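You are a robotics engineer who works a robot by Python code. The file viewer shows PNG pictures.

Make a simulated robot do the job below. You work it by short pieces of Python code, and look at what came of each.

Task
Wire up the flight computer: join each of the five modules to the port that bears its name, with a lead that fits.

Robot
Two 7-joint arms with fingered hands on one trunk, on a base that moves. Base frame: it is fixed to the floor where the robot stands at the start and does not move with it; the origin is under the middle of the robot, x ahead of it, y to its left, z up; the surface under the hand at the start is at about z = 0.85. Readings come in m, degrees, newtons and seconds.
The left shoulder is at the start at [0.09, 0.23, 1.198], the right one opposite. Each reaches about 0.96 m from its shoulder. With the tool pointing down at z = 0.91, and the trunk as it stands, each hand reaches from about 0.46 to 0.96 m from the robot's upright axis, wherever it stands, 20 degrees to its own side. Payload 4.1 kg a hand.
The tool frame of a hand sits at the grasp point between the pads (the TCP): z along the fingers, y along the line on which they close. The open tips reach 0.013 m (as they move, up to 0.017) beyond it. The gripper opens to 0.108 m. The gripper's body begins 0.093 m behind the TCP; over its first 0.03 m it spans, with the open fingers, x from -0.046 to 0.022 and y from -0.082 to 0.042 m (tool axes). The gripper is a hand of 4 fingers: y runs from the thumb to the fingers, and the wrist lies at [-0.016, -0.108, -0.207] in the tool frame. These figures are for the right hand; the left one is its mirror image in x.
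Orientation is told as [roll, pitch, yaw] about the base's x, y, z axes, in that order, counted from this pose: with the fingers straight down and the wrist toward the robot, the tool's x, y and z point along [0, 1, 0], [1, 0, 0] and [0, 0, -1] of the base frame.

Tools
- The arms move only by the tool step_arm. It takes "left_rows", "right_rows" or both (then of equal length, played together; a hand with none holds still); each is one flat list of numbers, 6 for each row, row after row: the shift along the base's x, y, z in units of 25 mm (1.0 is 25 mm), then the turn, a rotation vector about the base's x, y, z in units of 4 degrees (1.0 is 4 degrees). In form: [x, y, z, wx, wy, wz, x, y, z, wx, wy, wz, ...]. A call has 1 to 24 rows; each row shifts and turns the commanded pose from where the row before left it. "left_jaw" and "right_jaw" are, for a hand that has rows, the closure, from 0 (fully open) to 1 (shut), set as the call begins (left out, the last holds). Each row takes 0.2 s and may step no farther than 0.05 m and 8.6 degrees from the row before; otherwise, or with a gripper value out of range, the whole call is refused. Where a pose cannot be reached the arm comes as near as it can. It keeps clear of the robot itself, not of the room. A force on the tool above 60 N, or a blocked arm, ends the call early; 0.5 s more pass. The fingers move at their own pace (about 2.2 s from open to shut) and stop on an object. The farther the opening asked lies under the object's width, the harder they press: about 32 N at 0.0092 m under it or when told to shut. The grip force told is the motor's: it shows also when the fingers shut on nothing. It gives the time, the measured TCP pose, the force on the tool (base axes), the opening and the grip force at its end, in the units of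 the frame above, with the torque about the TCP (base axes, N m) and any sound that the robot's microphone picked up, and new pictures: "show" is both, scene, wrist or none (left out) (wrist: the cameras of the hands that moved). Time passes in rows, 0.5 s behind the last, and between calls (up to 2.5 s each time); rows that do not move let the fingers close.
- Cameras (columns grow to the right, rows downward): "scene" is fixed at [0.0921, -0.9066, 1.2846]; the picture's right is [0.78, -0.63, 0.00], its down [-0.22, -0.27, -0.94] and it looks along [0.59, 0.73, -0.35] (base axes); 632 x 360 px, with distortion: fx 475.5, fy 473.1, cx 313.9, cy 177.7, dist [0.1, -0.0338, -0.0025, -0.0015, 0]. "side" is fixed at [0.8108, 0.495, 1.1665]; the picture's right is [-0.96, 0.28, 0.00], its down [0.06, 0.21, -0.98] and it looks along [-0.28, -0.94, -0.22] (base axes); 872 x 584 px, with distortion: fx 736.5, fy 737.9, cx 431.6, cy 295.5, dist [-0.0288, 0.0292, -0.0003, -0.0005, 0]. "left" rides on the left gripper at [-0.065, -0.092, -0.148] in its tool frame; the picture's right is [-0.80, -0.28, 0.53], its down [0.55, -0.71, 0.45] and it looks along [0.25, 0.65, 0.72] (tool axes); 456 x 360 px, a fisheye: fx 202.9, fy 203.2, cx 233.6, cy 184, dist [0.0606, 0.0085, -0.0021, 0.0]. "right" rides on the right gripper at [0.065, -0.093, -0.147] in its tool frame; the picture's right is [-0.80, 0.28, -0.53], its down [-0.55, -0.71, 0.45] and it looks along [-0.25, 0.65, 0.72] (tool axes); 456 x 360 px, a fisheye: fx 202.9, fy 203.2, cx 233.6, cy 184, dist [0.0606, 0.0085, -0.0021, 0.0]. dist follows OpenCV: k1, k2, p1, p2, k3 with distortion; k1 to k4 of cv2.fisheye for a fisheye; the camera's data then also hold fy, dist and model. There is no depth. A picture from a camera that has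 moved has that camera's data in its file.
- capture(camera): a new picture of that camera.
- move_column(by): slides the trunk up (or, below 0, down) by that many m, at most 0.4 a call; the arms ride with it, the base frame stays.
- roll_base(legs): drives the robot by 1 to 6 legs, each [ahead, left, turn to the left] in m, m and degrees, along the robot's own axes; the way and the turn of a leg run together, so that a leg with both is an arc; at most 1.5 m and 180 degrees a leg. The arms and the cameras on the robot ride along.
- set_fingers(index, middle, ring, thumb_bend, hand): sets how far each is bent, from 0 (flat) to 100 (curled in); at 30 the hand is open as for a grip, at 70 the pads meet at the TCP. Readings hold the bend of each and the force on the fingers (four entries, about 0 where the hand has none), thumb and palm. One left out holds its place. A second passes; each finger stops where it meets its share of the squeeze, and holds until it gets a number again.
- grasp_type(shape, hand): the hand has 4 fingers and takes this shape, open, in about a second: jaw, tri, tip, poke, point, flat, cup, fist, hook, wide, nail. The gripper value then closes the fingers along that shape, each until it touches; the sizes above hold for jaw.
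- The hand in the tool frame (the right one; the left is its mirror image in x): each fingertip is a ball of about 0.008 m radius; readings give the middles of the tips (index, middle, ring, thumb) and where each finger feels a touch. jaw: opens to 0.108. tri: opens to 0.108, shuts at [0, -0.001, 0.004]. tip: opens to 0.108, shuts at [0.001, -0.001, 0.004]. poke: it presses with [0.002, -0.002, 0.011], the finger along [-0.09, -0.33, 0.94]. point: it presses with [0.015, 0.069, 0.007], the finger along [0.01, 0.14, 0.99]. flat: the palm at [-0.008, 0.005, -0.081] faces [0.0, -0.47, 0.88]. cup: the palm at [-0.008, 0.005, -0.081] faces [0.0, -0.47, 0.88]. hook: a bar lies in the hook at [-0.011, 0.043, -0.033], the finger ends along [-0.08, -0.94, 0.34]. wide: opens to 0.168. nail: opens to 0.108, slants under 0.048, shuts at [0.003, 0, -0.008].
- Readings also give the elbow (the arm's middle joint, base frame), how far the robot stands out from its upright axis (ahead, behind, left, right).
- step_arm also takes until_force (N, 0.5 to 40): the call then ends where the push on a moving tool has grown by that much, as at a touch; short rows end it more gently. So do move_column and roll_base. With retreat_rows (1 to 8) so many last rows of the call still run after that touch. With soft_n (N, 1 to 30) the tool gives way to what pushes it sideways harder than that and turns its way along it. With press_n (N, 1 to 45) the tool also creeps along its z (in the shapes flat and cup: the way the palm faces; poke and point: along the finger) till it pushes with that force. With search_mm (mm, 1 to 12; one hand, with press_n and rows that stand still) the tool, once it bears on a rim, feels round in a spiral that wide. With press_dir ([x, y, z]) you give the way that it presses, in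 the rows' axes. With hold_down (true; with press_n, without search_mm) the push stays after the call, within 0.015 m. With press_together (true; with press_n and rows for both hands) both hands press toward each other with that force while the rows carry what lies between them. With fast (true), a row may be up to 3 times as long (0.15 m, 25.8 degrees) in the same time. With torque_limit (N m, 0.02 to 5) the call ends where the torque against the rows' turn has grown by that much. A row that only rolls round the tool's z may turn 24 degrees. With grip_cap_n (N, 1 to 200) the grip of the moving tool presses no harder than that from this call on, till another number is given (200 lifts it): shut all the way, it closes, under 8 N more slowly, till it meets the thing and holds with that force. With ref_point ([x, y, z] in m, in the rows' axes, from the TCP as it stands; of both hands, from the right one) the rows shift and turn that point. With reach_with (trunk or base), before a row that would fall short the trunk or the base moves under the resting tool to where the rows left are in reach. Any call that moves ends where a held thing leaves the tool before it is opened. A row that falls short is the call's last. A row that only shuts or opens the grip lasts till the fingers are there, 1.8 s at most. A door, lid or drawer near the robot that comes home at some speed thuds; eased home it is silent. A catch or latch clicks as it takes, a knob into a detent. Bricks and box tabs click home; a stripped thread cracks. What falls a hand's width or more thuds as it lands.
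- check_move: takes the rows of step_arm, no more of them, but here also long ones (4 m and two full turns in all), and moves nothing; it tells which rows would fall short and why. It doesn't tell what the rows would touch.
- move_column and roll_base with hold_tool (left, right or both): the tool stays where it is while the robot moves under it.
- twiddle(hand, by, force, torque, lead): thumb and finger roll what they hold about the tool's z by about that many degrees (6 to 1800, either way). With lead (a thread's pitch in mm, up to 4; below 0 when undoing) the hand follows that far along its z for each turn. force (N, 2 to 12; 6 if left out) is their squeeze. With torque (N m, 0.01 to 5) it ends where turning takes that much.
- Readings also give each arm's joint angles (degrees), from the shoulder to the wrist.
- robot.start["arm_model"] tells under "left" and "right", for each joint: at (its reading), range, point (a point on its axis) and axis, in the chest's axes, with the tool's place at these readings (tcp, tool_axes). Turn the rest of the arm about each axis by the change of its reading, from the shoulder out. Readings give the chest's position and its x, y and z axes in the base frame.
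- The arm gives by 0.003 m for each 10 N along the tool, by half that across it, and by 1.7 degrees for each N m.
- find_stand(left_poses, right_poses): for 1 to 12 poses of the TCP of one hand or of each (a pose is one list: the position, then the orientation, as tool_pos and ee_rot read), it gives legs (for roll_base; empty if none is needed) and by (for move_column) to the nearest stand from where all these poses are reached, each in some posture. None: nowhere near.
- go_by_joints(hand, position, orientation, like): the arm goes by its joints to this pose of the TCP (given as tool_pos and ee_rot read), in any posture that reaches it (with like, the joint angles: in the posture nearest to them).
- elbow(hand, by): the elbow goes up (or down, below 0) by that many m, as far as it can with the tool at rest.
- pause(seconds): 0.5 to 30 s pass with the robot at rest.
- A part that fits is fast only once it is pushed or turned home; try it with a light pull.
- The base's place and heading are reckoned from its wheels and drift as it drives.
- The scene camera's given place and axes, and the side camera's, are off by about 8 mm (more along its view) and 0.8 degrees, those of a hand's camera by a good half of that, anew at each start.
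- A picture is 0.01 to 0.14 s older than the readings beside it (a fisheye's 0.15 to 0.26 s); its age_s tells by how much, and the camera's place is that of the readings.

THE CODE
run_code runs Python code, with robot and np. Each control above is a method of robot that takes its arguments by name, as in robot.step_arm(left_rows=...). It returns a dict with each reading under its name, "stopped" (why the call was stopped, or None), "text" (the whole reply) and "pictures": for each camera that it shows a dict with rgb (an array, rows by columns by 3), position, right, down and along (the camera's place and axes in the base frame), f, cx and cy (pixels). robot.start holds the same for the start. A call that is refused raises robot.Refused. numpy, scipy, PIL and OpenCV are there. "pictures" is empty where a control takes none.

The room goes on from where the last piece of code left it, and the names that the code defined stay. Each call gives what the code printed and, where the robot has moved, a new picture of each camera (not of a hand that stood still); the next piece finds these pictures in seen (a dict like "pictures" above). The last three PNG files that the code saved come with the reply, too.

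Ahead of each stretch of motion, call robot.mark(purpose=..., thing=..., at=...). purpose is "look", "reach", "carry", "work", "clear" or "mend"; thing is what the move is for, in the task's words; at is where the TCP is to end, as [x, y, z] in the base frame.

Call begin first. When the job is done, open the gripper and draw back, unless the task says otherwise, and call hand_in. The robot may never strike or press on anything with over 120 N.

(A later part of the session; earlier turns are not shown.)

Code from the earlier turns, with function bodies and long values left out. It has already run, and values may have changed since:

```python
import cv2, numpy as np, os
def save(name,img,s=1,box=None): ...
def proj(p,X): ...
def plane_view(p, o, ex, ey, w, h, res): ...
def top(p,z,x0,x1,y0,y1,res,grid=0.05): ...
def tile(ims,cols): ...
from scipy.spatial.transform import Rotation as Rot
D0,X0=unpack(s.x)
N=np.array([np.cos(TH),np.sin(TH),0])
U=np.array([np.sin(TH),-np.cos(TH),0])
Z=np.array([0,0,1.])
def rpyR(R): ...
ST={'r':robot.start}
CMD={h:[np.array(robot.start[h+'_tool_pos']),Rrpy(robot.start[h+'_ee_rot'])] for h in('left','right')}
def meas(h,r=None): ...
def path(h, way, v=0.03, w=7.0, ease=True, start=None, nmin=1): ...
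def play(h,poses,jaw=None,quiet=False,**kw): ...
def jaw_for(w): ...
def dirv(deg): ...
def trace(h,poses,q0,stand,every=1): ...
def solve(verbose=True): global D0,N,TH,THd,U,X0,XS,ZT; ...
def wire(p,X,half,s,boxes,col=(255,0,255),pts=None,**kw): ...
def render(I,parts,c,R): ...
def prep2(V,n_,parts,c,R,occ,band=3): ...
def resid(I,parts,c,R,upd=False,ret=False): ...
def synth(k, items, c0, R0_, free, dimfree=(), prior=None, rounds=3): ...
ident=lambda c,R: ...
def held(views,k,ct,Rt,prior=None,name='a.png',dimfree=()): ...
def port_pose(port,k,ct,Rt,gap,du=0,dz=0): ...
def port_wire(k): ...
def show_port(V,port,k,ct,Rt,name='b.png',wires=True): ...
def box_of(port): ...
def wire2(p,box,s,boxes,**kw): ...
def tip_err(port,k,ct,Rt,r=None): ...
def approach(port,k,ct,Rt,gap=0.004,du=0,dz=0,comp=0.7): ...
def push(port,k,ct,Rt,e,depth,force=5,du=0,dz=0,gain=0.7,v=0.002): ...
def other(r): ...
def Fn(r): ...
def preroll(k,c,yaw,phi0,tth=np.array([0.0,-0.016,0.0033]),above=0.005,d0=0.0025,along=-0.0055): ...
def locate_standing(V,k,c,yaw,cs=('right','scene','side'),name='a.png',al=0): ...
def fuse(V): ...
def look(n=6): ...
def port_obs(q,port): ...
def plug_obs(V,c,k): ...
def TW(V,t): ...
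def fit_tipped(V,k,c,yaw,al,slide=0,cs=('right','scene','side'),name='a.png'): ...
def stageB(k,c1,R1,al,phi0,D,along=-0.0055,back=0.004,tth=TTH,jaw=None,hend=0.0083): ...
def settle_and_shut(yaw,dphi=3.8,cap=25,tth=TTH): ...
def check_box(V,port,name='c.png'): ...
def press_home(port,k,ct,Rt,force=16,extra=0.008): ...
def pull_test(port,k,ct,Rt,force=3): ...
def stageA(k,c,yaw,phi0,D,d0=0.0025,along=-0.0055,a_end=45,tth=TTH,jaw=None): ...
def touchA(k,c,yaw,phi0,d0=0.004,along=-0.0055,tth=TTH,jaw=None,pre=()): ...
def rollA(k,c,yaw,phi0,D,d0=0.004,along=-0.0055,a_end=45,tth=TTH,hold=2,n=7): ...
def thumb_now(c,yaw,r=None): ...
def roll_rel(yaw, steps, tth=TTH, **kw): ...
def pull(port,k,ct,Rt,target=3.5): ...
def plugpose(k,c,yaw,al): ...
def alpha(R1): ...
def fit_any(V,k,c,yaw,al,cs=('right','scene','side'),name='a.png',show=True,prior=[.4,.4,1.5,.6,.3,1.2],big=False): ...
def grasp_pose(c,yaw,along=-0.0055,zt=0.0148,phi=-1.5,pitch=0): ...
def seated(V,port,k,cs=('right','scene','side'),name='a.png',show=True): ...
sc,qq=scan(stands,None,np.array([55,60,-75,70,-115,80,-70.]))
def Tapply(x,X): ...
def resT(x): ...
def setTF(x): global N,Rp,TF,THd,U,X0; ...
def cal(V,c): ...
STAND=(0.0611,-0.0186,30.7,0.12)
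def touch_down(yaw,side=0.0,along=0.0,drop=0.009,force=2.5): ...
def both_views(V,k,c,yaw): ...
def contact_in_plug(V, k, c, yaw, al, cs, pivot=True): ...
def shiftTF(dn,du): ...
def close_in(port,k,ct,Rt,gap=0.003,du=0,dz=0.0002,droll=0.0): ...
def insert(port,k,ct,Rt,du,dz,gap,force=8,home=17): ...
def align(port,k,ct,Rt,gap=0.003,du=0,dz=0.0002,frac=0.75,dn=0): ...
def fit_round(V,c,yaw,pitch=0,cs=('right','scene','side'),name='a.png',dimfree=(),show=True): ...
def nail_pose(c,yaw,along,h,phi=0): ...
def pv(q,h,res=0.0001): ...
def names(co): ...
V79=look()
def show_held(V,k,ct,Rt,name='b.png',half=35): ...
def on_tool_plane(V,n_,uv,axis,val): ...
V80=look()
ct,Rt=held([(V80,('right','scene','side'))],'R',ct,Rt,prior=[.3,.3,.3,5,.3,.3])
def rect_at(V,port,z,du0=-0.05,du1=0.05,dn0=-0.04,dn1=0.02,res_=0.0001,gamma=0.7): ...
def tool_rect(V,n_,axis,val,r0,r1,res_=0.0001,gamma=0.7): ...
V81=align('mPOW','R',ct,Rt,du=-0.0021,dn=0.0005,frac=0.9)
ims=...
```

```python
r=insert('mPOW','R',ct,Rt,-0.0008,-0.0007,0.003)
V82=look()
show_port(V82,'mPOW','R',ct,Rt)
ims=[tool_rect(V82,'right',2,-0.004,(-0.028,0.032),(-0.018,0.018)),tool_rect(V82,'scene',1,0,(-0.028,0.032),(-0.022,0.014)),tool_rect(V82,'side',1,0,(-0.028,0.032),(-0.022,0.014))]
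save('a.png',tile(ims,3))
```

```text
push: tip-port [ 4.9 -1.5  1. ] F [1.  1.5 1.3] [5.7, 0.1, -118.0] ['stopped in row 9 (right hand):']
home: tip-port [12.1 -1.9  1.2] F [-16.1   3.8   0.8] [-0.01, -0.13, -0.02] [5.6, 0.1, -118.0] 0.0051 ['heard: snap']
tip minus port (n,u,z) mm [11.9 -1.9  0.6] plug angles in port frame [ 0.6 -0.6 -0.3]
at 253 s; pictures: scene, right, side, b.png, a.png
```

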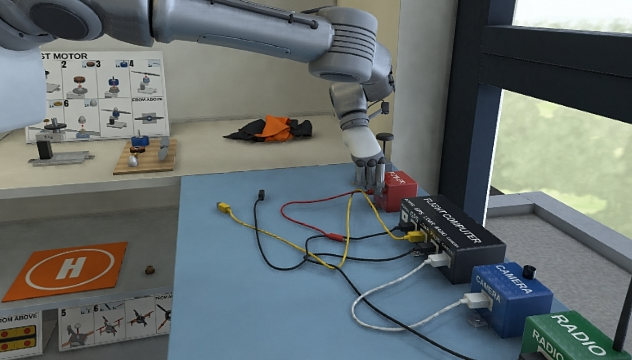

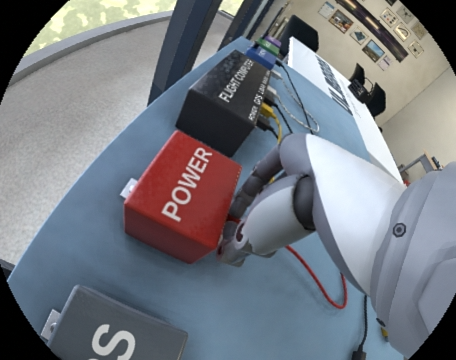

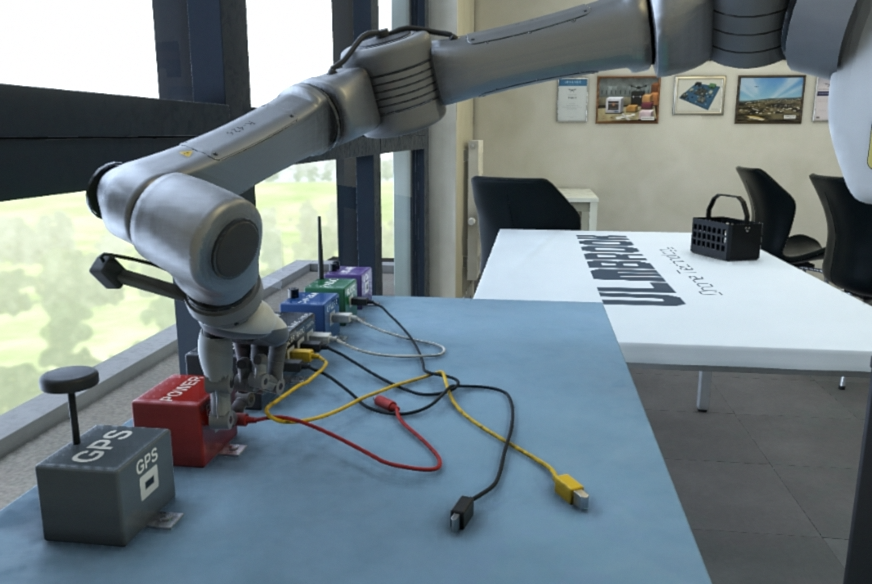

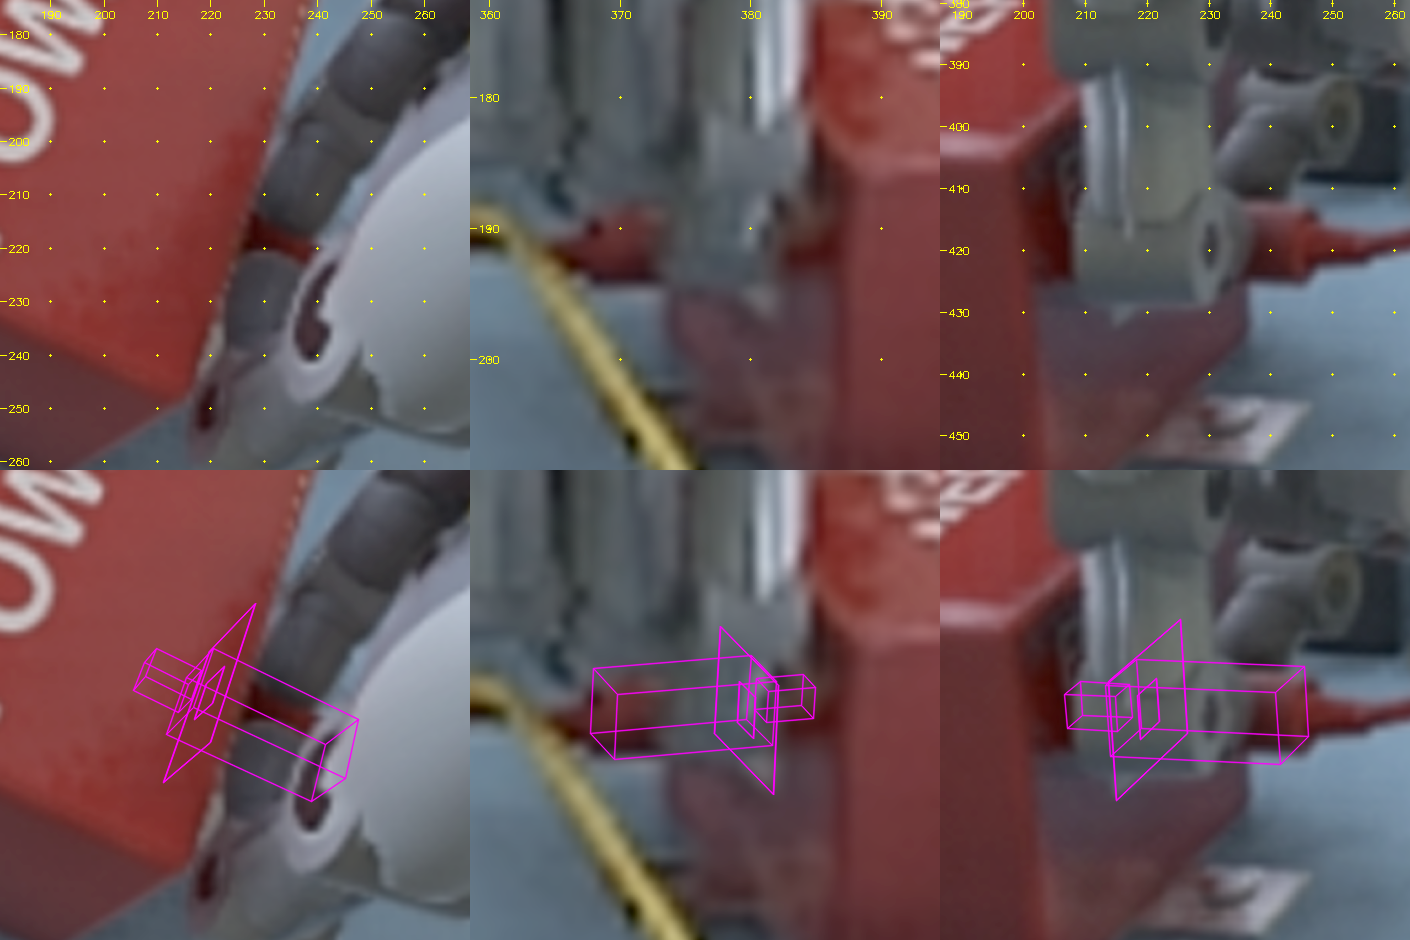

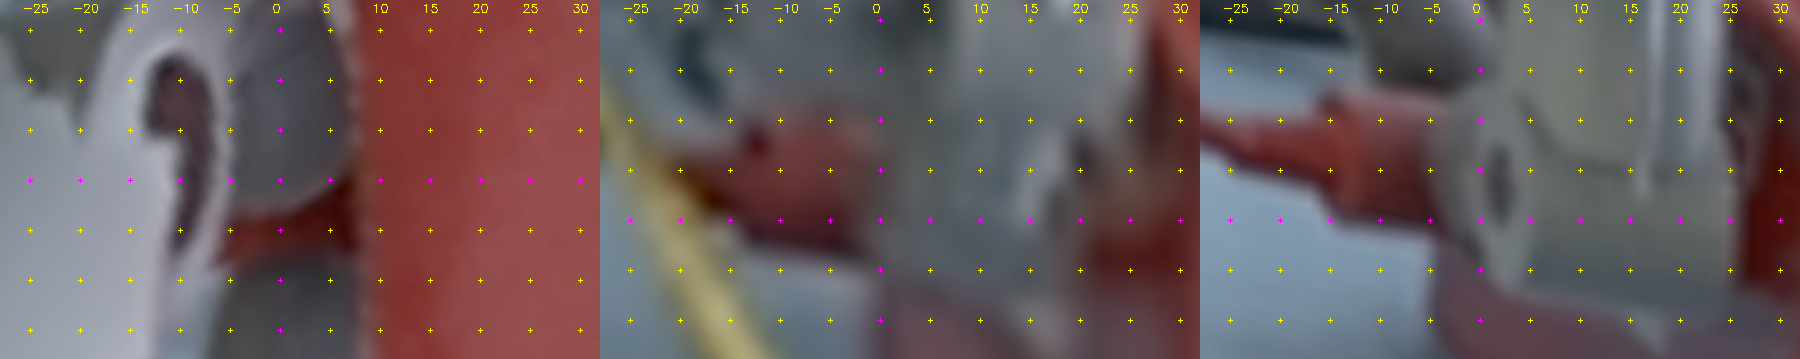

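```python
r=pull('mPOW','R',ct,Rt,target=3)
print(r['right_width'],r.get('right_touch'))
```

```text
pull 8.0 mm: tip-port [ 9.3 -2.6  1.1] F [2.7 3.5 1. ] []
0.004 [[0.0008, 0.0068, -0.0041], None, None, [0.0, -0.0055, -0.0038]]
at 255 s; pictures: scene, side
```

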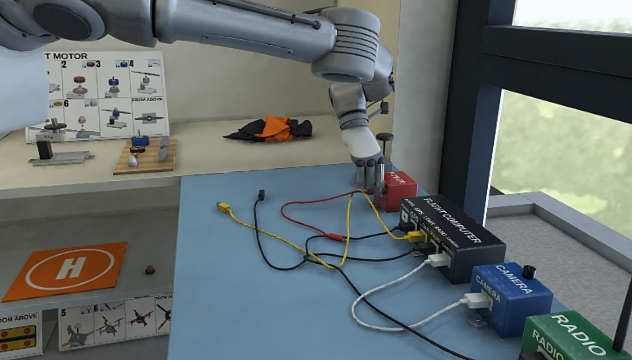

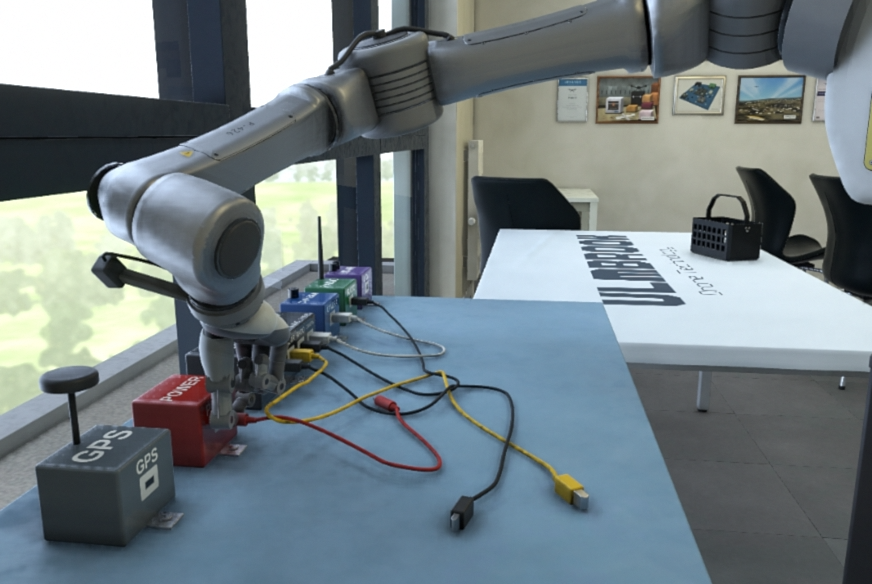

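```python
V83=look()
a_=top(cal(V83,'scene'),ZT+0.004,0.50,0.84,-0.46,-0.10,0.0005,grid=0.05); b_=top(cal(V83,'side'),ZT+0.004,0.50,0.84,-0.46,-0.10,0.0005,grid=0.05)
save('a.png',tile([a_,b_],2))
ims=[]
for n_ in('scene','side'):
    qq=cal(V83,n_); c2=np.array([0.63,-0.30,ZT+0.006]); pxmm=qq['f']/np.linalg.norm(qq['position']-c2)/1000; h_=int(round(75*pxmm)); s_=850/(2*h_)
    ims.append(wire(qq,c2,h_,s_,[],gamma=0.75))
save('b.png',tile(ims,2))
```

```text
at 255 s; pictures: a.png, b.png
```

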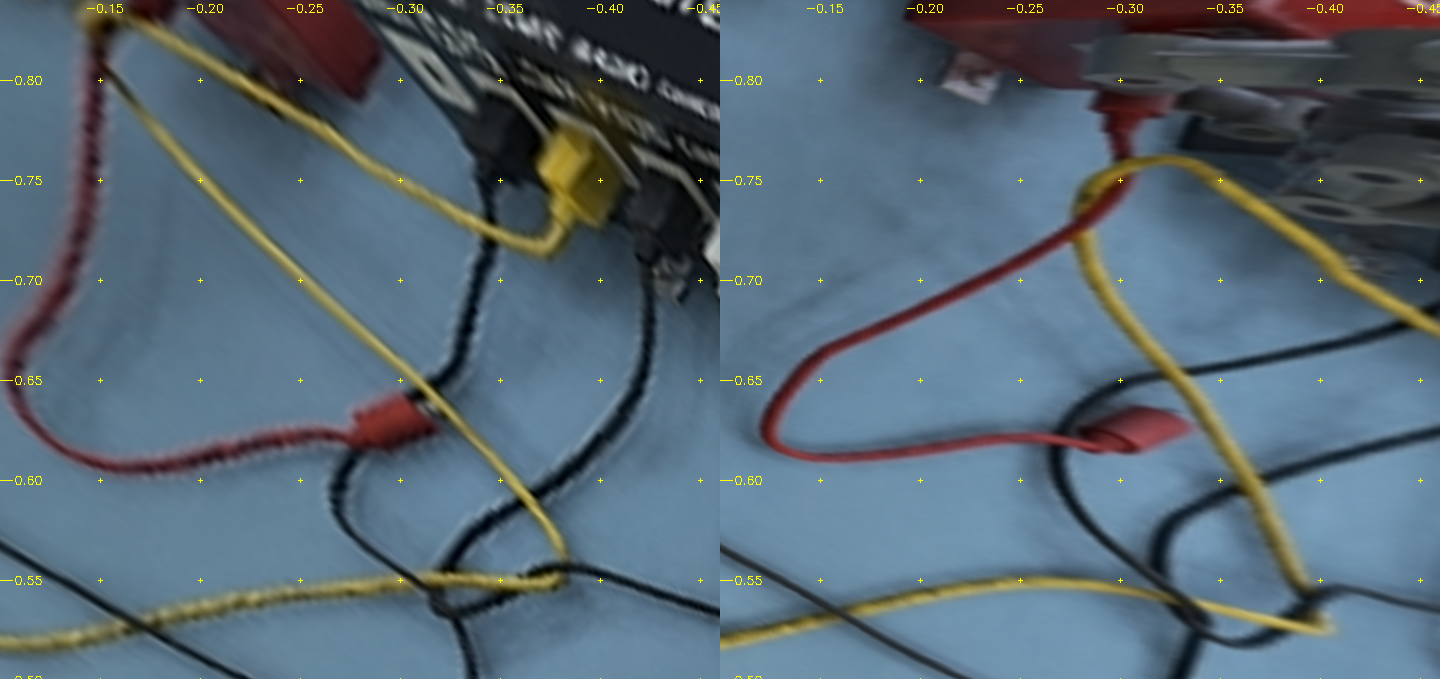

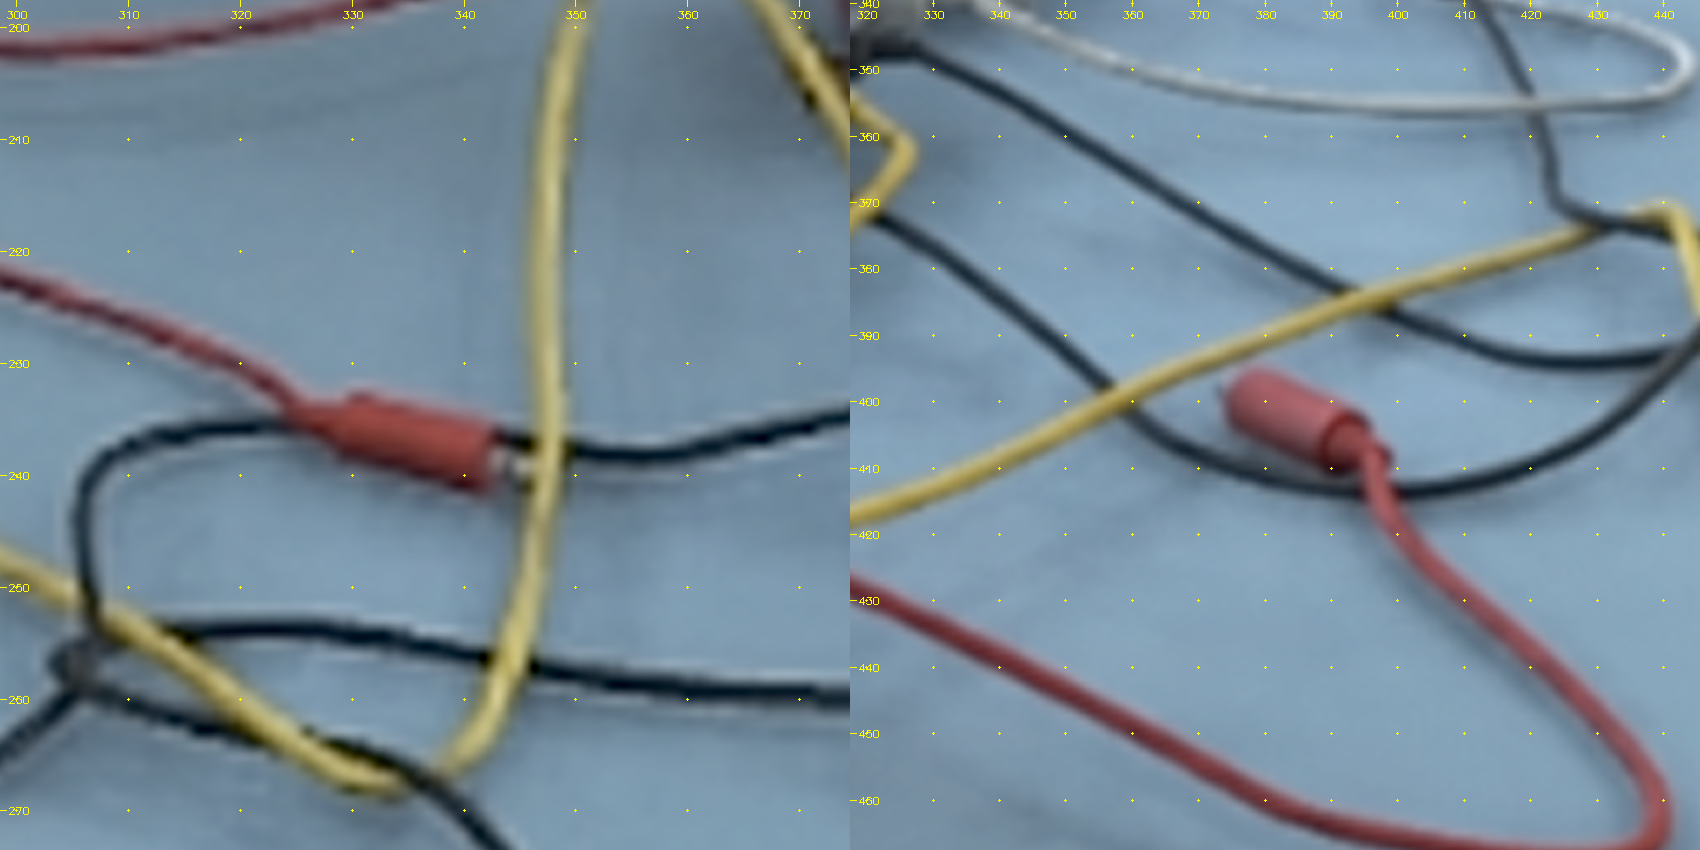

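```python
from scipy import ndimage as ndi
def yellowness(p):
    im=p['rgb'].astype(float); return np.clip((np.minimum(im[...,0],im[...,1])-im[...,2]+25)/70,0,1)
def carve(V,fn,xr,yr,zr,res=0.002,cs=('scene','side')):
    xs=np.arange(*xr,res); ys=np.arange(*yr,res); zs=np.arange(*zr,0.001)
    P=np.stack(np.meshgrid(xs,ys,zs,indexing='ij'),-1); S=np.ones(P.shape[:3])
    for n_ in cs:
        qq=cal(V,n_); uv=proj(qq,P.reshape(-1,3)); S*=ndi.map_coordinates(fn(qq),[uv[:,1],uv[:,0]],order=1).reshape(S.shape)
    return xs,ys,zs,S
xs,ys,zs,S=carve(V83,yellowness,(0.50,0.82),(-0.46,-0.12),(ZT,ZT+0.055))
import matplotlib; matplotlib.use('Agg'); import matplotlib.pyplot as plt
Sm=S.max(2); Zm=(S**4*zs).sum(2)/((S**4).sum(2)+1e-9)
fig,ax=plt.subplots(figsize=(11,10)); XX,YY=np.meshgrid(xs,ys,indexing='ij'); m_=Sm>0.45
sc=ax.scatter(YY[m_],XX[m_],c=(Zm[m_]-ZT)*1000,s=14,cmap='turbo',vmin=0,vmax=50); plt.colorbar(sc)
for k_ in('mPOW','fPOW','fGPS','fLID','fRAD'): ax.plot([X0[k_][1],(X0[k_]-N*0.04)[1]],[X0[k_][0],(X0[k_]-N*0.04)[0]],'k-')
ax.set_xlim(-0.12,-0.46); ax.set_aspect('equal'); ax.grid(); fig.savefig('a.png',dpi=90); plt.close(fig)
cR2,RR2=fit_round(V83,np.array([0.628,-0.300,ZT+0.006]),-60,pitch=-3,cs=('scene','side'),name='b.png')
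```

```text
Traceback (most recent call last):
  File "code148", line 12, in <module>
    import matplotlib; matplotlib.use('Agg'); import matplotlib.pyplot as plt
    ^^^^^^^^^^^^^^^^^
ModuleNotFoundError: No module named 'matplotlib'
at 255 s; pictures: none, as the robot has not moved
```

```python
def strand_map(xs,ys,zs,S,thr=0.45,scale=3000,extra=()):
    Sm=S.max(2); Zm=(S**4*zs).sum(2)/((S**4).sum(2)+1e-9)
    H=int((xs[-1]-xs[0])*scale); W=int((ys[-1]-ys[0])*scale); im=np.full((H,W,3),255,np.uint8)
    px=lambda x,y:(int((ys[-1]-y)*scale),int((xs[-1]-x)*scale))
    for x_ in np.arange(np.ceil(xs[0]*20)/20,xs[-1],0.05): cv2.line(im,px(x_,ys[0]),px(x_,ys[-1]),(200,200,200),1); cv2.putText(im,'%.2f'%x_,px(x_,ys[-1]),0,0.45,(0,0,0),1)
    for y_ in np.arange(np.ceil(ys[0]*20)/20,ys[-1],0.05): cv2.line(im,px(xs[0],y_),px(xs[-1],y_),(200,200,200),1); cv2.putText(im,'%.2f'%y_,(px(0,y_)[0],14),0,0.45,(0,0,0),1)
    last=[]
    for i,j in zip(*np.nonzero(Sm>thr)):
        h_=(Zm[i,j]-ZT)*1000; col=cv2.applyColorMap(np.uint8([[np.clip(h_*5,0,255)]]),cv2.COLORMAP_TURBO)[0,0][::-1]
        cv2.circle(im,px(xs[i],ys[j]),3,tuple(int(v) for v in col),-1)
    loc=(Sm==ndi.maximum_filter(Sm,9))&(Sm>thr)
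    for i,j in zip(*np.nonzero(loc)):
        if all(abs(i-a)+abs(j-b)>7 for a,b in last): last.append((i,j)); cv2.putText(im,'%d'%((Zm[i,j]-ZT)*1000),px(xs[i],ys[j]-0.005),0,0.45,(0,0,0),1)
    for k_ in X0: cv2.line(im,px(*X0[k_][:2]),px(*(X0[k_]-N*0.03)[:2]),(0,0,0),8)
    for a,b,col in extra: cv2.line(im,px(*a[:2]),px(*b[:2]),col,10)
    return im
cR2,RR2=fit_round(V83,np.array([0.628,-0.300,ZT+0.006]),-60,pitch=-3,cs=('scene','side'),name='b.png')
save('a.png',strand_map(xs,ys,zs,S,extra=[(cR2-RR2[:,0]*0.014,cR2+RR2[:,0]*0.022,(255,0,0))]))
```

```text
centre [ 0.6265 -0.3012  0.8564] h 5.8 yaw -68.2 pitch(up) -0.2 rms 0.82  tips [[3.9, -180.9, -33.0], [-10.6, -197.5, -32.7]]
at 255 s; pictures: b.png, a.png
```

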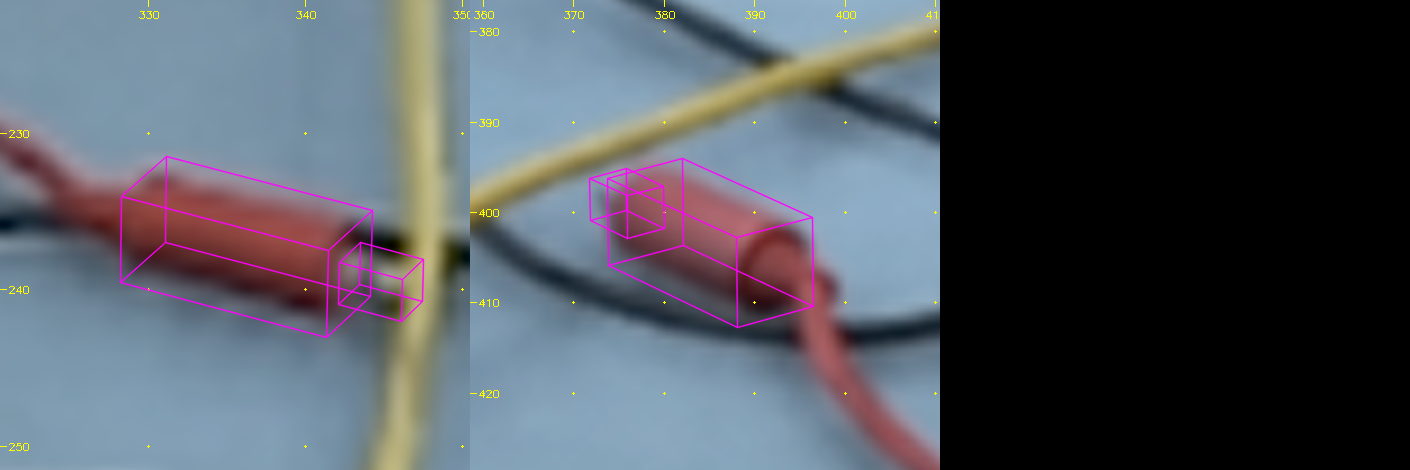

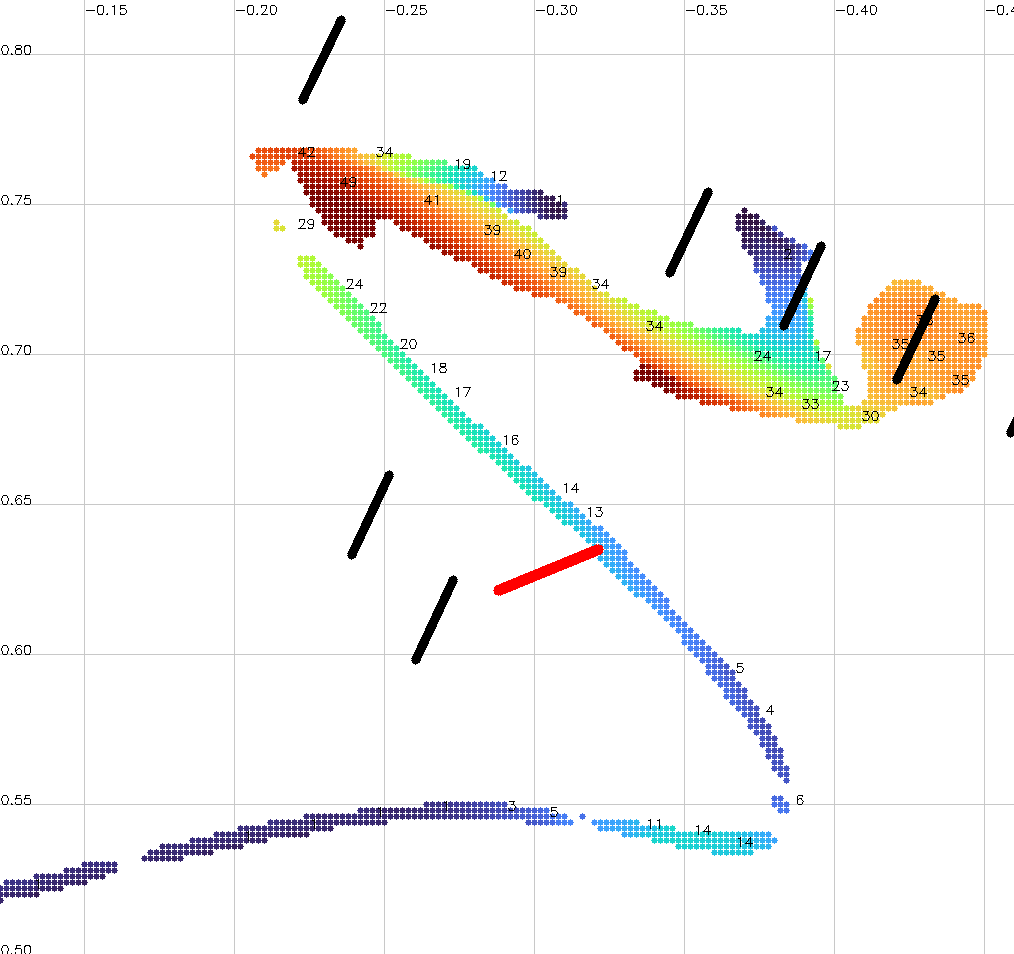

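```python
p,R=CMD['right']
p1=p+N*0.0012+U*0.0012
ph,Rh=nail_pose(cR2,-68,-0.003,0.022,4); ph=ph-np.cross(Z,dirv(-68))*0.001
way=[(p1+Z*0.012-N*0.002,R),(p1+Z*0.034-N*0.012,R),(ph+Z*0.04+dirv(-68)*(-0.005),Rh),(ph,Rh)]
poses=path('right',way,v=0.022,start=(p1,R))
q_=trace('right',poses,ST['r']['right_joint angles'],STAND,every=2)
ctx=np.array([0.0045,0.0005,-0.004]); Rtx=Rot.from_euler('xyz',[8,-6,-3],degrees=True).as_matrix()
pa,Ra=port_pose('fPOW','R',ctx,Rtx,0.01,dz=0.02); print(rpyR(Ra), Ra[:,1])
trace('right',path('right',[(ph+Z*0.04,Rh),(pa,Ra)],start=(ph,Rh)),q_,STAND,every=2)
print(X0['mGPS'],X0['mLID'],X0['mRAD'])
```

```text
0 [ 0.796 -0.227  0.893] [   6.    0. -118.] [ 62.  68. -87.  66. -98.  95. -18.] e0 m20 elbow [ 0.38 -0.55  1.27]
2 [ 0.773 -0.229  0.916] [   5.    1. -121.] [ 66.  72. -93.  72. -92.  94. -12.] e0 m21 elbow [ 0.37 -0.56  1.29]
4 [ 0.735 -0.245  0.915] [   4.    2. -131.] [ 65.  77. -95.  78. -86.  92.  -4.] e0 m23 elbow [ 0.35 -0.58  1.3 ]
6 [ 0.698 -0.261  0.914] [   3.    3. -140.] [ 63.  82. -95.  84. -81.  89.   3.] e0 m26 elbow [ 0.32 -0.6   1.31]
8 [ 0.66  -0.277  0.913] [   2.    3. -149.] [ 59.  87. -93.  89. -77.  85.  10.] e0 m30 elbow [ 0.28 -0.61  1.32]
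10 [ 0.622 -0.292  0.913] [   0.    4. -158.] [ 53.  92. -91.  94. -73.  81.  15.] e0 m34 elbow [ 0.25 -0.62  1.33]
12 [ 0.624 -0.296  0.879] [   0.    4. -158.] [ 49.  89. -89.  91. -74.  79.  14.] e0 m36 elbow [ 0.26 -0.62  1.31]
[   6.4106   -7.6756 -118.2199] [-0.4686 -0.8732  0.1336]
0 [ 0.624 -0.297  0.889] [   0.    4. -158.] [ 47.  90. -86.  92. -74.  80.  14.] e0 m35 elbow [ 0.25 -0.62  1.31]
2 [ 0.642 -0.306  0.91 ] [   2.    2. -150.] [ 50.  90. -86.  91. -78.  87.  10.] e0 m28 elbow [ 0.26 -0.62  1.32]
4 [ 0.674 -0.32   0.906] [   4.   -1. -137.] [ 55.  86. -89.  86. -87.  91.   0.] e0 m24 elbow [ 0.28 -0.61  1.31]
6 [ 0.705 -0.335  0.902] [   6.   -6. -125.] [ 59.  83. -94.  83. -95.  93.  -9.] e0 m22 elbow [ 0.31 -0.6   1.31]
8 [ 0.721 -0.342  0.901] [   6.   -8. -118.] [ 61.  81. -97.  81. -99.  92. -14.] e0 m23 elbow [ 0.32 -0.6   1.31]
[ 0.8715 -0.1085  0.885 ] [ 0.5309 -0.8319  0.885 ] [ 0.5816 -0.7242  0.885 ]
at 255 s; pictures: none, as the robot has not moved
```

```python
robot.mark(purpose='clear',thing='red power lead plug in the POWER module',at=[round(float(x),4) for x in way[1][0]])
r=play('right',[(p1,R)],quiet=True); print(Fn(r))
r=play('right',[(p1,R)]*2,jaw=jaw_for(0.018),grip_cap_n=4)
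ok=r['right_width']>0.015
if ok:
    robot.mark(purpose='reach',thing='other red power lead plug',at=[round(float(x),4) for x in ph])
    poses=path('right',[(p1+Z*0.012-N*0.002,R)],v=0.007,ease=False)+path('right',way[1:],v=0.024,start=(p1+Z*0.012-N*0.002,R))
    r=play('right',poses+[poses[-1]])
    V84=look()
    cR2,RR2=fit_round(V84,cR2,-68)
    save('b.png',top(cal(V84,'right'),ZT+0.003,0.57,0.69,-0.36,-0.24,0.00015,grid=0.02))
    seated(V84,'mPOW','R',cs=('scene','side'),name='c.png')
```

```text
[1.  1.4 3.3]
t 257.4 stopped None | pos [0.7984, -0.2276, 0.8814] nu [ 0.8193 -0.1341  0.8814] rot [5.7, 0.1, -118.0] | err mm [ 0.3  0.6 -0.7]
   F [1.1, -0.6, 0.2] T [0.0, 0.0, 0.02] w 0.0199 grip 0.0 ff [0.0, 0.0, 0.0, 0.1, 0.0, 0.1] tips [[0.0024, 0.0175, -0.0086], [-0.0079, -0.0049, -0.052], [-0.0267, -0.0075, -0.0601], [0.001, -0.0176, -0.0094]] q [49.9, 66.6, -64.9, 67.6, -110.9, 103.3, -18.5]
   extra {'left_mean force': [0.24, 0.1, -0.34], 'right_mean force': [0.21, -0.08, 1.26], "right joints allow a turn about the tool's z of": [190.0, -150.0]}
t 260.7 stopped None | pos [0.6237, -0.2964, 0.872] nu [0.6905 0.0025 0.872 ] rot [-0.1, 3.9, -157.7] | err mm [-0.1  0.7 -0.6]
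   F [0.5, -0.6, -0.9] T [0.03, 0.03, -0.01] w 0.0198 grip 0.1 ff [0.0, 0.0, 0.0, 0.1, 0.1, 0.1] tips [[0.0024, 0.0175, -0.0086], [-0.0095, -0.0035, -0.0515], [-0.0267, -0.0075, -0.0601], [0.001, -0.0176, -0.0094]] q [28.0, 86.4, -60.9, 92.0, -81.8, 87.0, 17.4]
   extra {"right joints allow a turn about the tool's z of": [360.0, -140.0]}
centre [ 0.6264 -0.3003  0.8568] h 6.2 yaw -68.7 pitch(up) -0.3 rms 0.99  tips [[-2.1, 18.9, -23.2], [-4.2, -16.0, -26.4]]
mPOW gap -0.9 mm u,z [ 0.4 -0.1] angles [-0.2  3.7 -2.8] rms 0.94 [0.19 0.33 0.16 0.34 0.18]
at 261 s; pictures: scene, right, side, a.png, b.png, c.png
```

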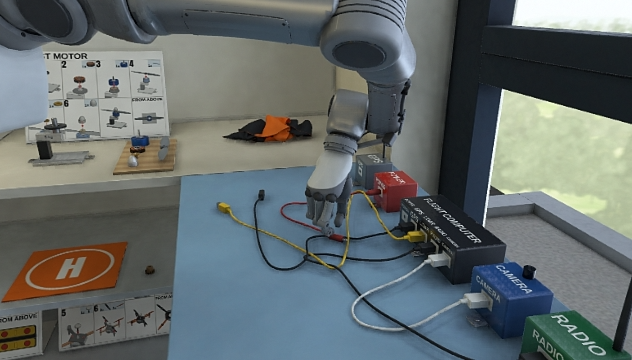

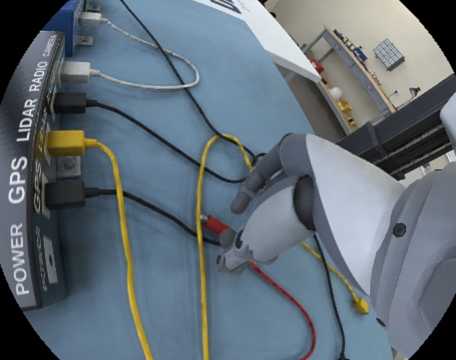

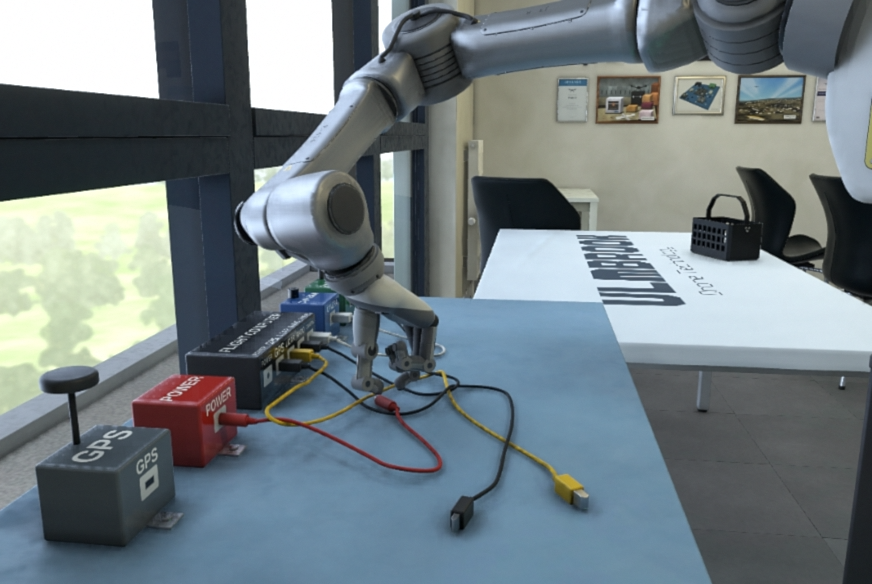

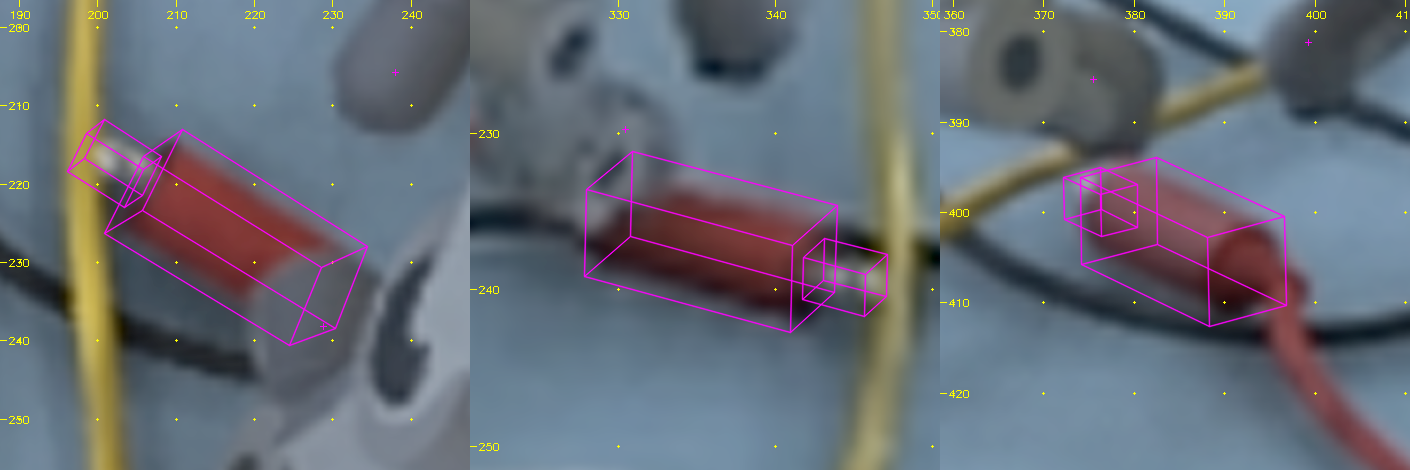

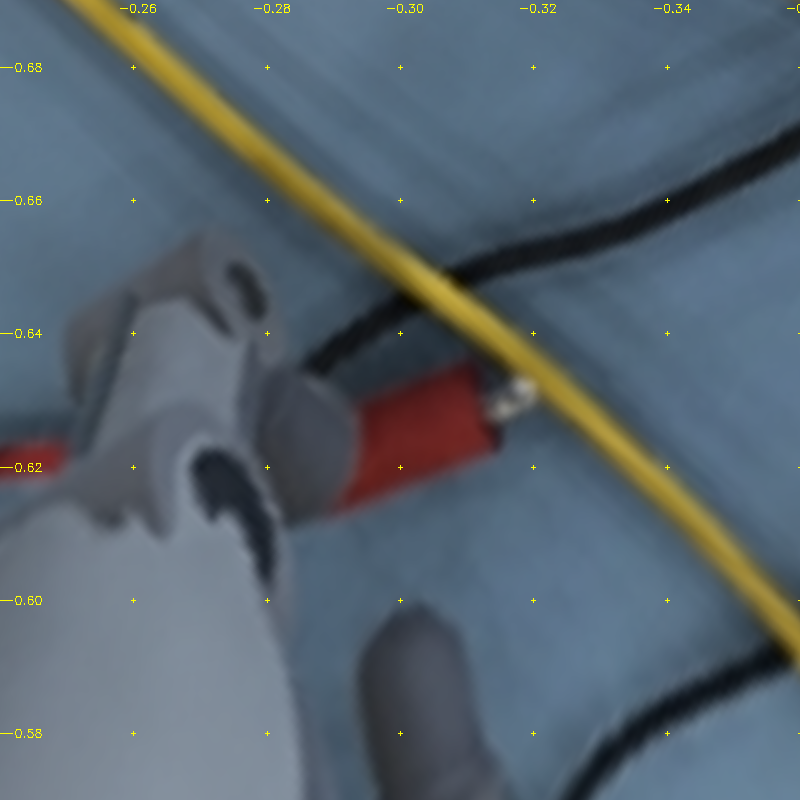

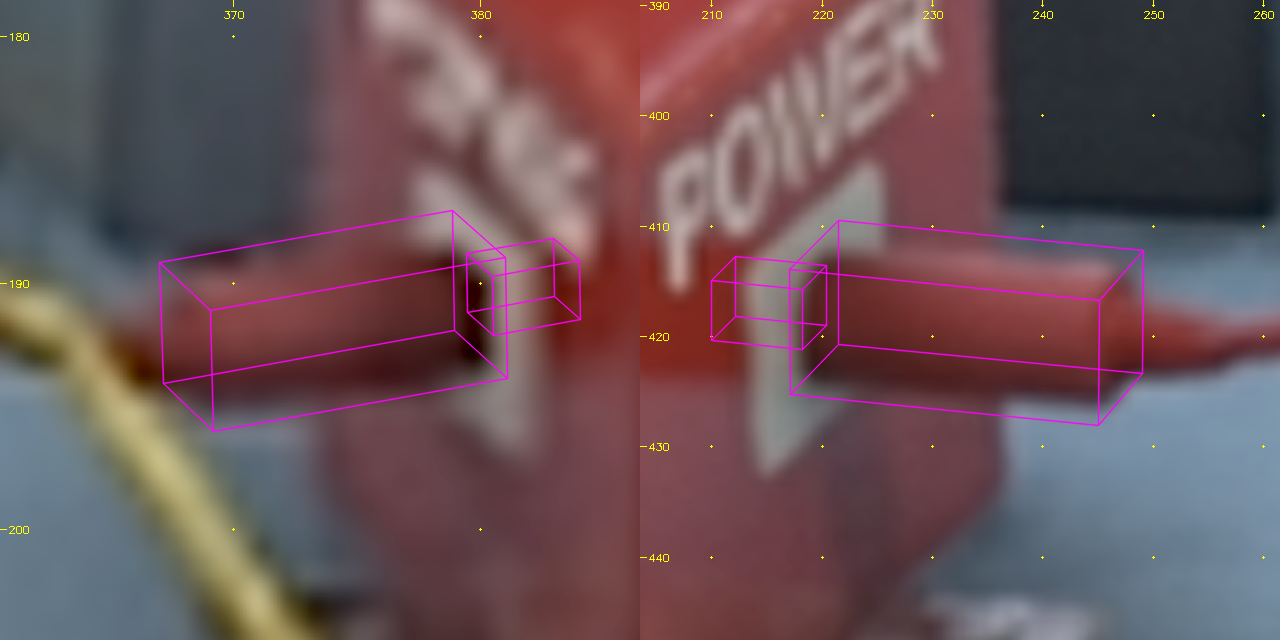

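```python
p,R=CMD['right']; a_=dirv(-68.7); l_=np.cross(Z,a_)
pd=p+l_*0.0004-Z*0.0155
robot.mark(purpose='reach',thing='other red power lead plug',at=[round(float(x),4) for x in pd-Z*0.003])
r=play('right',[(p+(pd-p)*f_,R) for f_ in (0.2,0.5,0.8,1.0)],jaw=jaw_for(0.0125),grip_cap_n=5,until_force=4)
p,R=CMD['right']
if not r['stopped']:
    r=play('right',[(p-Z*0.001,R),(p-Z*0.002,R),(p-Z*0.002,R),(p-Z*0.002,R)],press_n=3,press_dir=[0,0,-1])
V85=look()
cR2,RR2=fit_round(V85,cR2,-68.7)
save('b.png',top(cal(V85,'right'),ZT+0.003,0.57,0.69,-0.36,-0.24,0.00015,grid=0.02))
```

```text
t 262.0 stopped None | pos [0.6249, -0.2971, 0.857] nu [0.6919 0.0026 0.857 ] rot [-0.1, 3.9, -157.7] | err mm [ 0.7 -0.1 -0.1]
   F [0.3, 0.0, -0.4] T [0.03, -0.02, -0.01] w 0.013 grip 0.1 ff [0.0, 0.0, 0.0, 0.0, 0.0, 0.0] tips [[0.0019, 0.0138, -0.0067], [-0.0095, -0.0035, -0.0515], [-0.0271, -0.0074, -0.0595], [0.0012, -0.0159, -0.0092]] q [27.6, 84.8, -61.3, 90.3, -82.7, 86.2, 16.9]
   extra {"right joints allow a turn about the tool's z of": [270.0, -140.0]}
t 263.3 stopped None | pos [0.6252, -0.2957, 0.8513] nu [0.6916 0.0012 0.8513] rot [0.0, 3.8, -157.8] | err mm [0. 0. 0.]
   F [-1.2, 0.7, 2.6] T [0.0, 0.04, -0.05] w 0.0142 grip 0.0 ff [1.4, 0.1, 0.1, 0.0, 0.0, 0.1] tips [[0.0012, 0.0138, -0.0076], [-0.0095, -0.0035, -0.0515], [-0.0271, -0.0074, -0.0595], [0.0012, -0.0159, -0.0092]] q [27.5, 84.2, -61.5, 89.7, -83.0, 86.0, 16.8]
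   extra {'left_mean force': [-0.19, 0.23, -0.08], 'right_mean force': [0.12, -0.04, 1.11], 'right_touch': [[0.0056, 0.0112, 0.001], None, None, None], "right joints allow a turn about the tool's z of": [270.0, -140.0]}
centre [ 0.6266 -0.3003  0.8567] h 6.1 yaw -69.5 pitch(up) -1.6 rms 1.06  tips [[-3.0, 13.9, -1.2], [-4.0, -15.6, -4.8]]
at 263 s; pictures: scene, right, side, a.png, b.png
```

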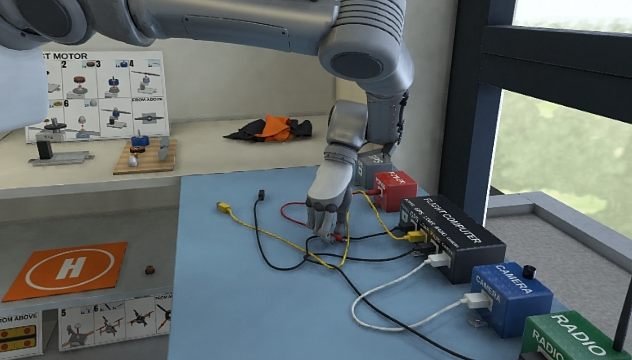

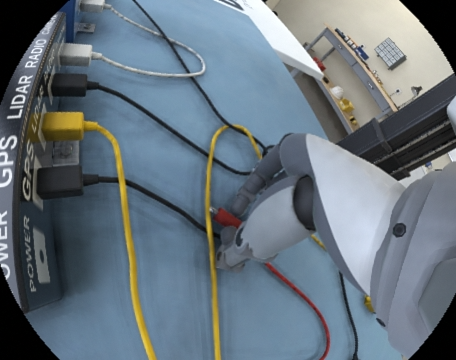

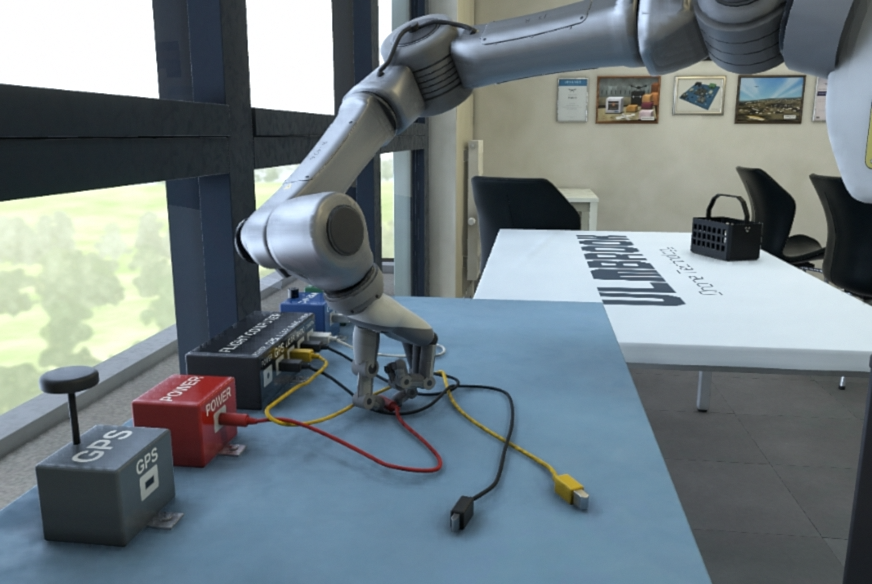

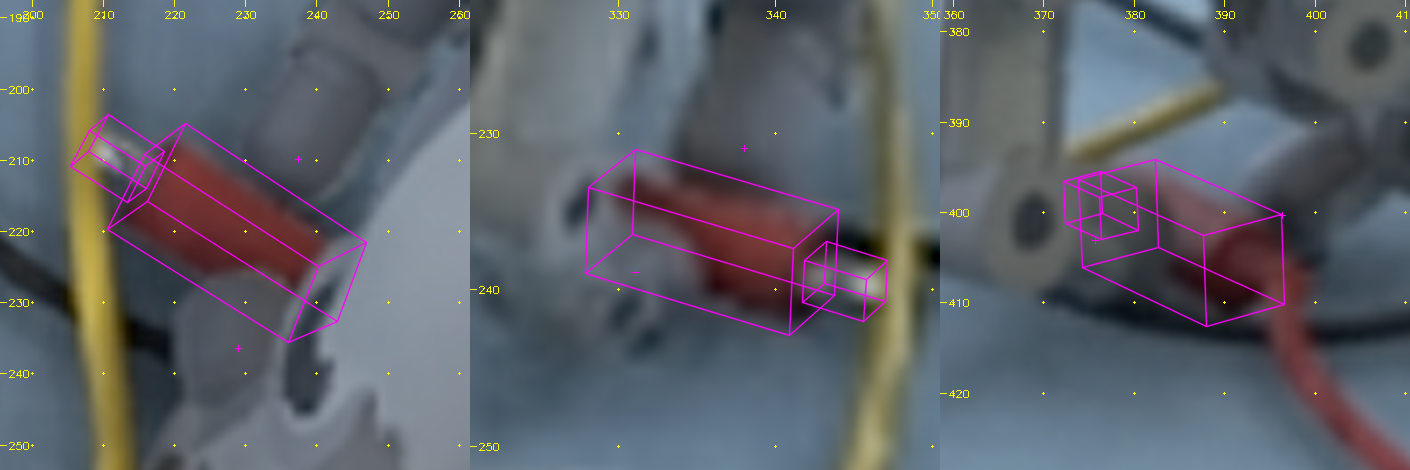

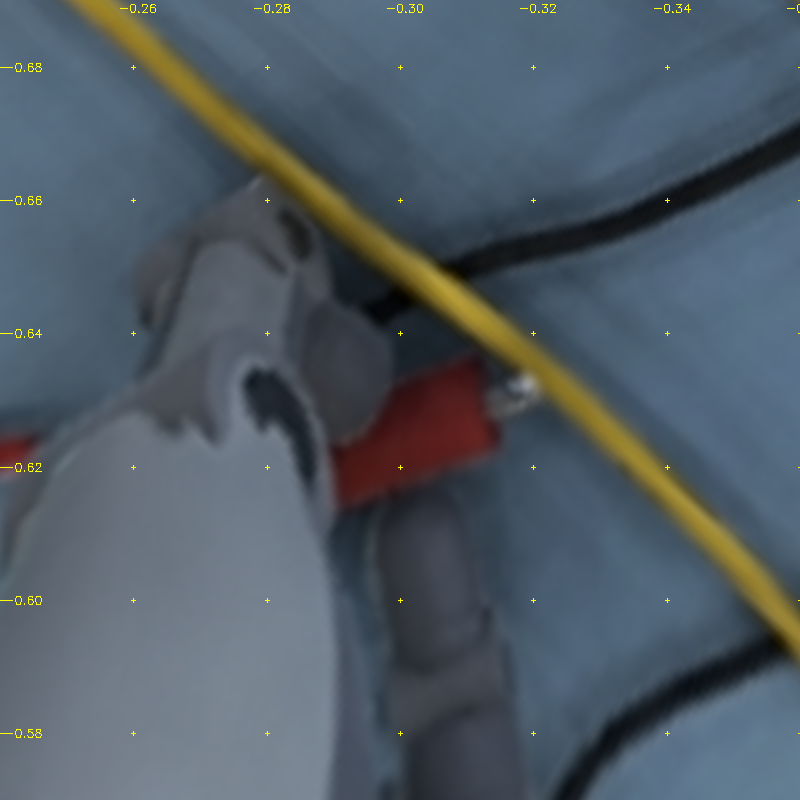

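```python
p,R=CMD['right']
r=play('right',[(p,R)]*2,jaw=1.0,grip_cap_n=5,press_n=2.5,press_dir=[0,0,-1])
V86=look()
cR2,RR2=fit_round(V86,cR2,-68.7)
save('b.png',top(cal(V86,'right'),ZT+0.003,0.57,0.69,-0.36,-0.24,0.00015,grid=0.02))
```

```text
t 264.6 stopped None | pos [0.625, -0.2949, 0.8512] nu [0.6911 0.0006 0.8512] rot [0.0, 4.0, -157.6] | err mm [0. 0. 0.]
   F [-0.1, 0.4, 1.0] T [0.01, -0.01, 0.01] w 0.0072 grip 4.5 ff [3.9, 0.1, 0.0, 0.0, 4.1, 0.1] tips [[0.0029, 0.0116, -0.0067], [-0.0092, -0.0039, -0.0587], [-0.0271, -0.0068, -0.0654], [0.001, -0.0135, -0.0089]] q [27.5, 84.2, -61.4, 89.7, -83.0, 86.0, 16.8]
   extra {'left_mean force': [0.07, 0.29, 0.19], 'right_mean force': [0.64, 0.4, 1.48], 'right_touch': [[0.0028, 0.0065, -0.0055], None, None, [0.0013, -0.0063, -0.0064]], "right joints allow a turn about the tool's z of": [270.0, -140.0]}
centre [ 0.6274 -0.3003  0.8567] h 6.1 yaw -66.5 pitch(up) -0.3 rms 1.14  tips [[-2.6, 12.1, -0.5], [-4.1, -12.9, -4.4]]
at 265 s; pictures: scene, right, side, a.png, b.png
```

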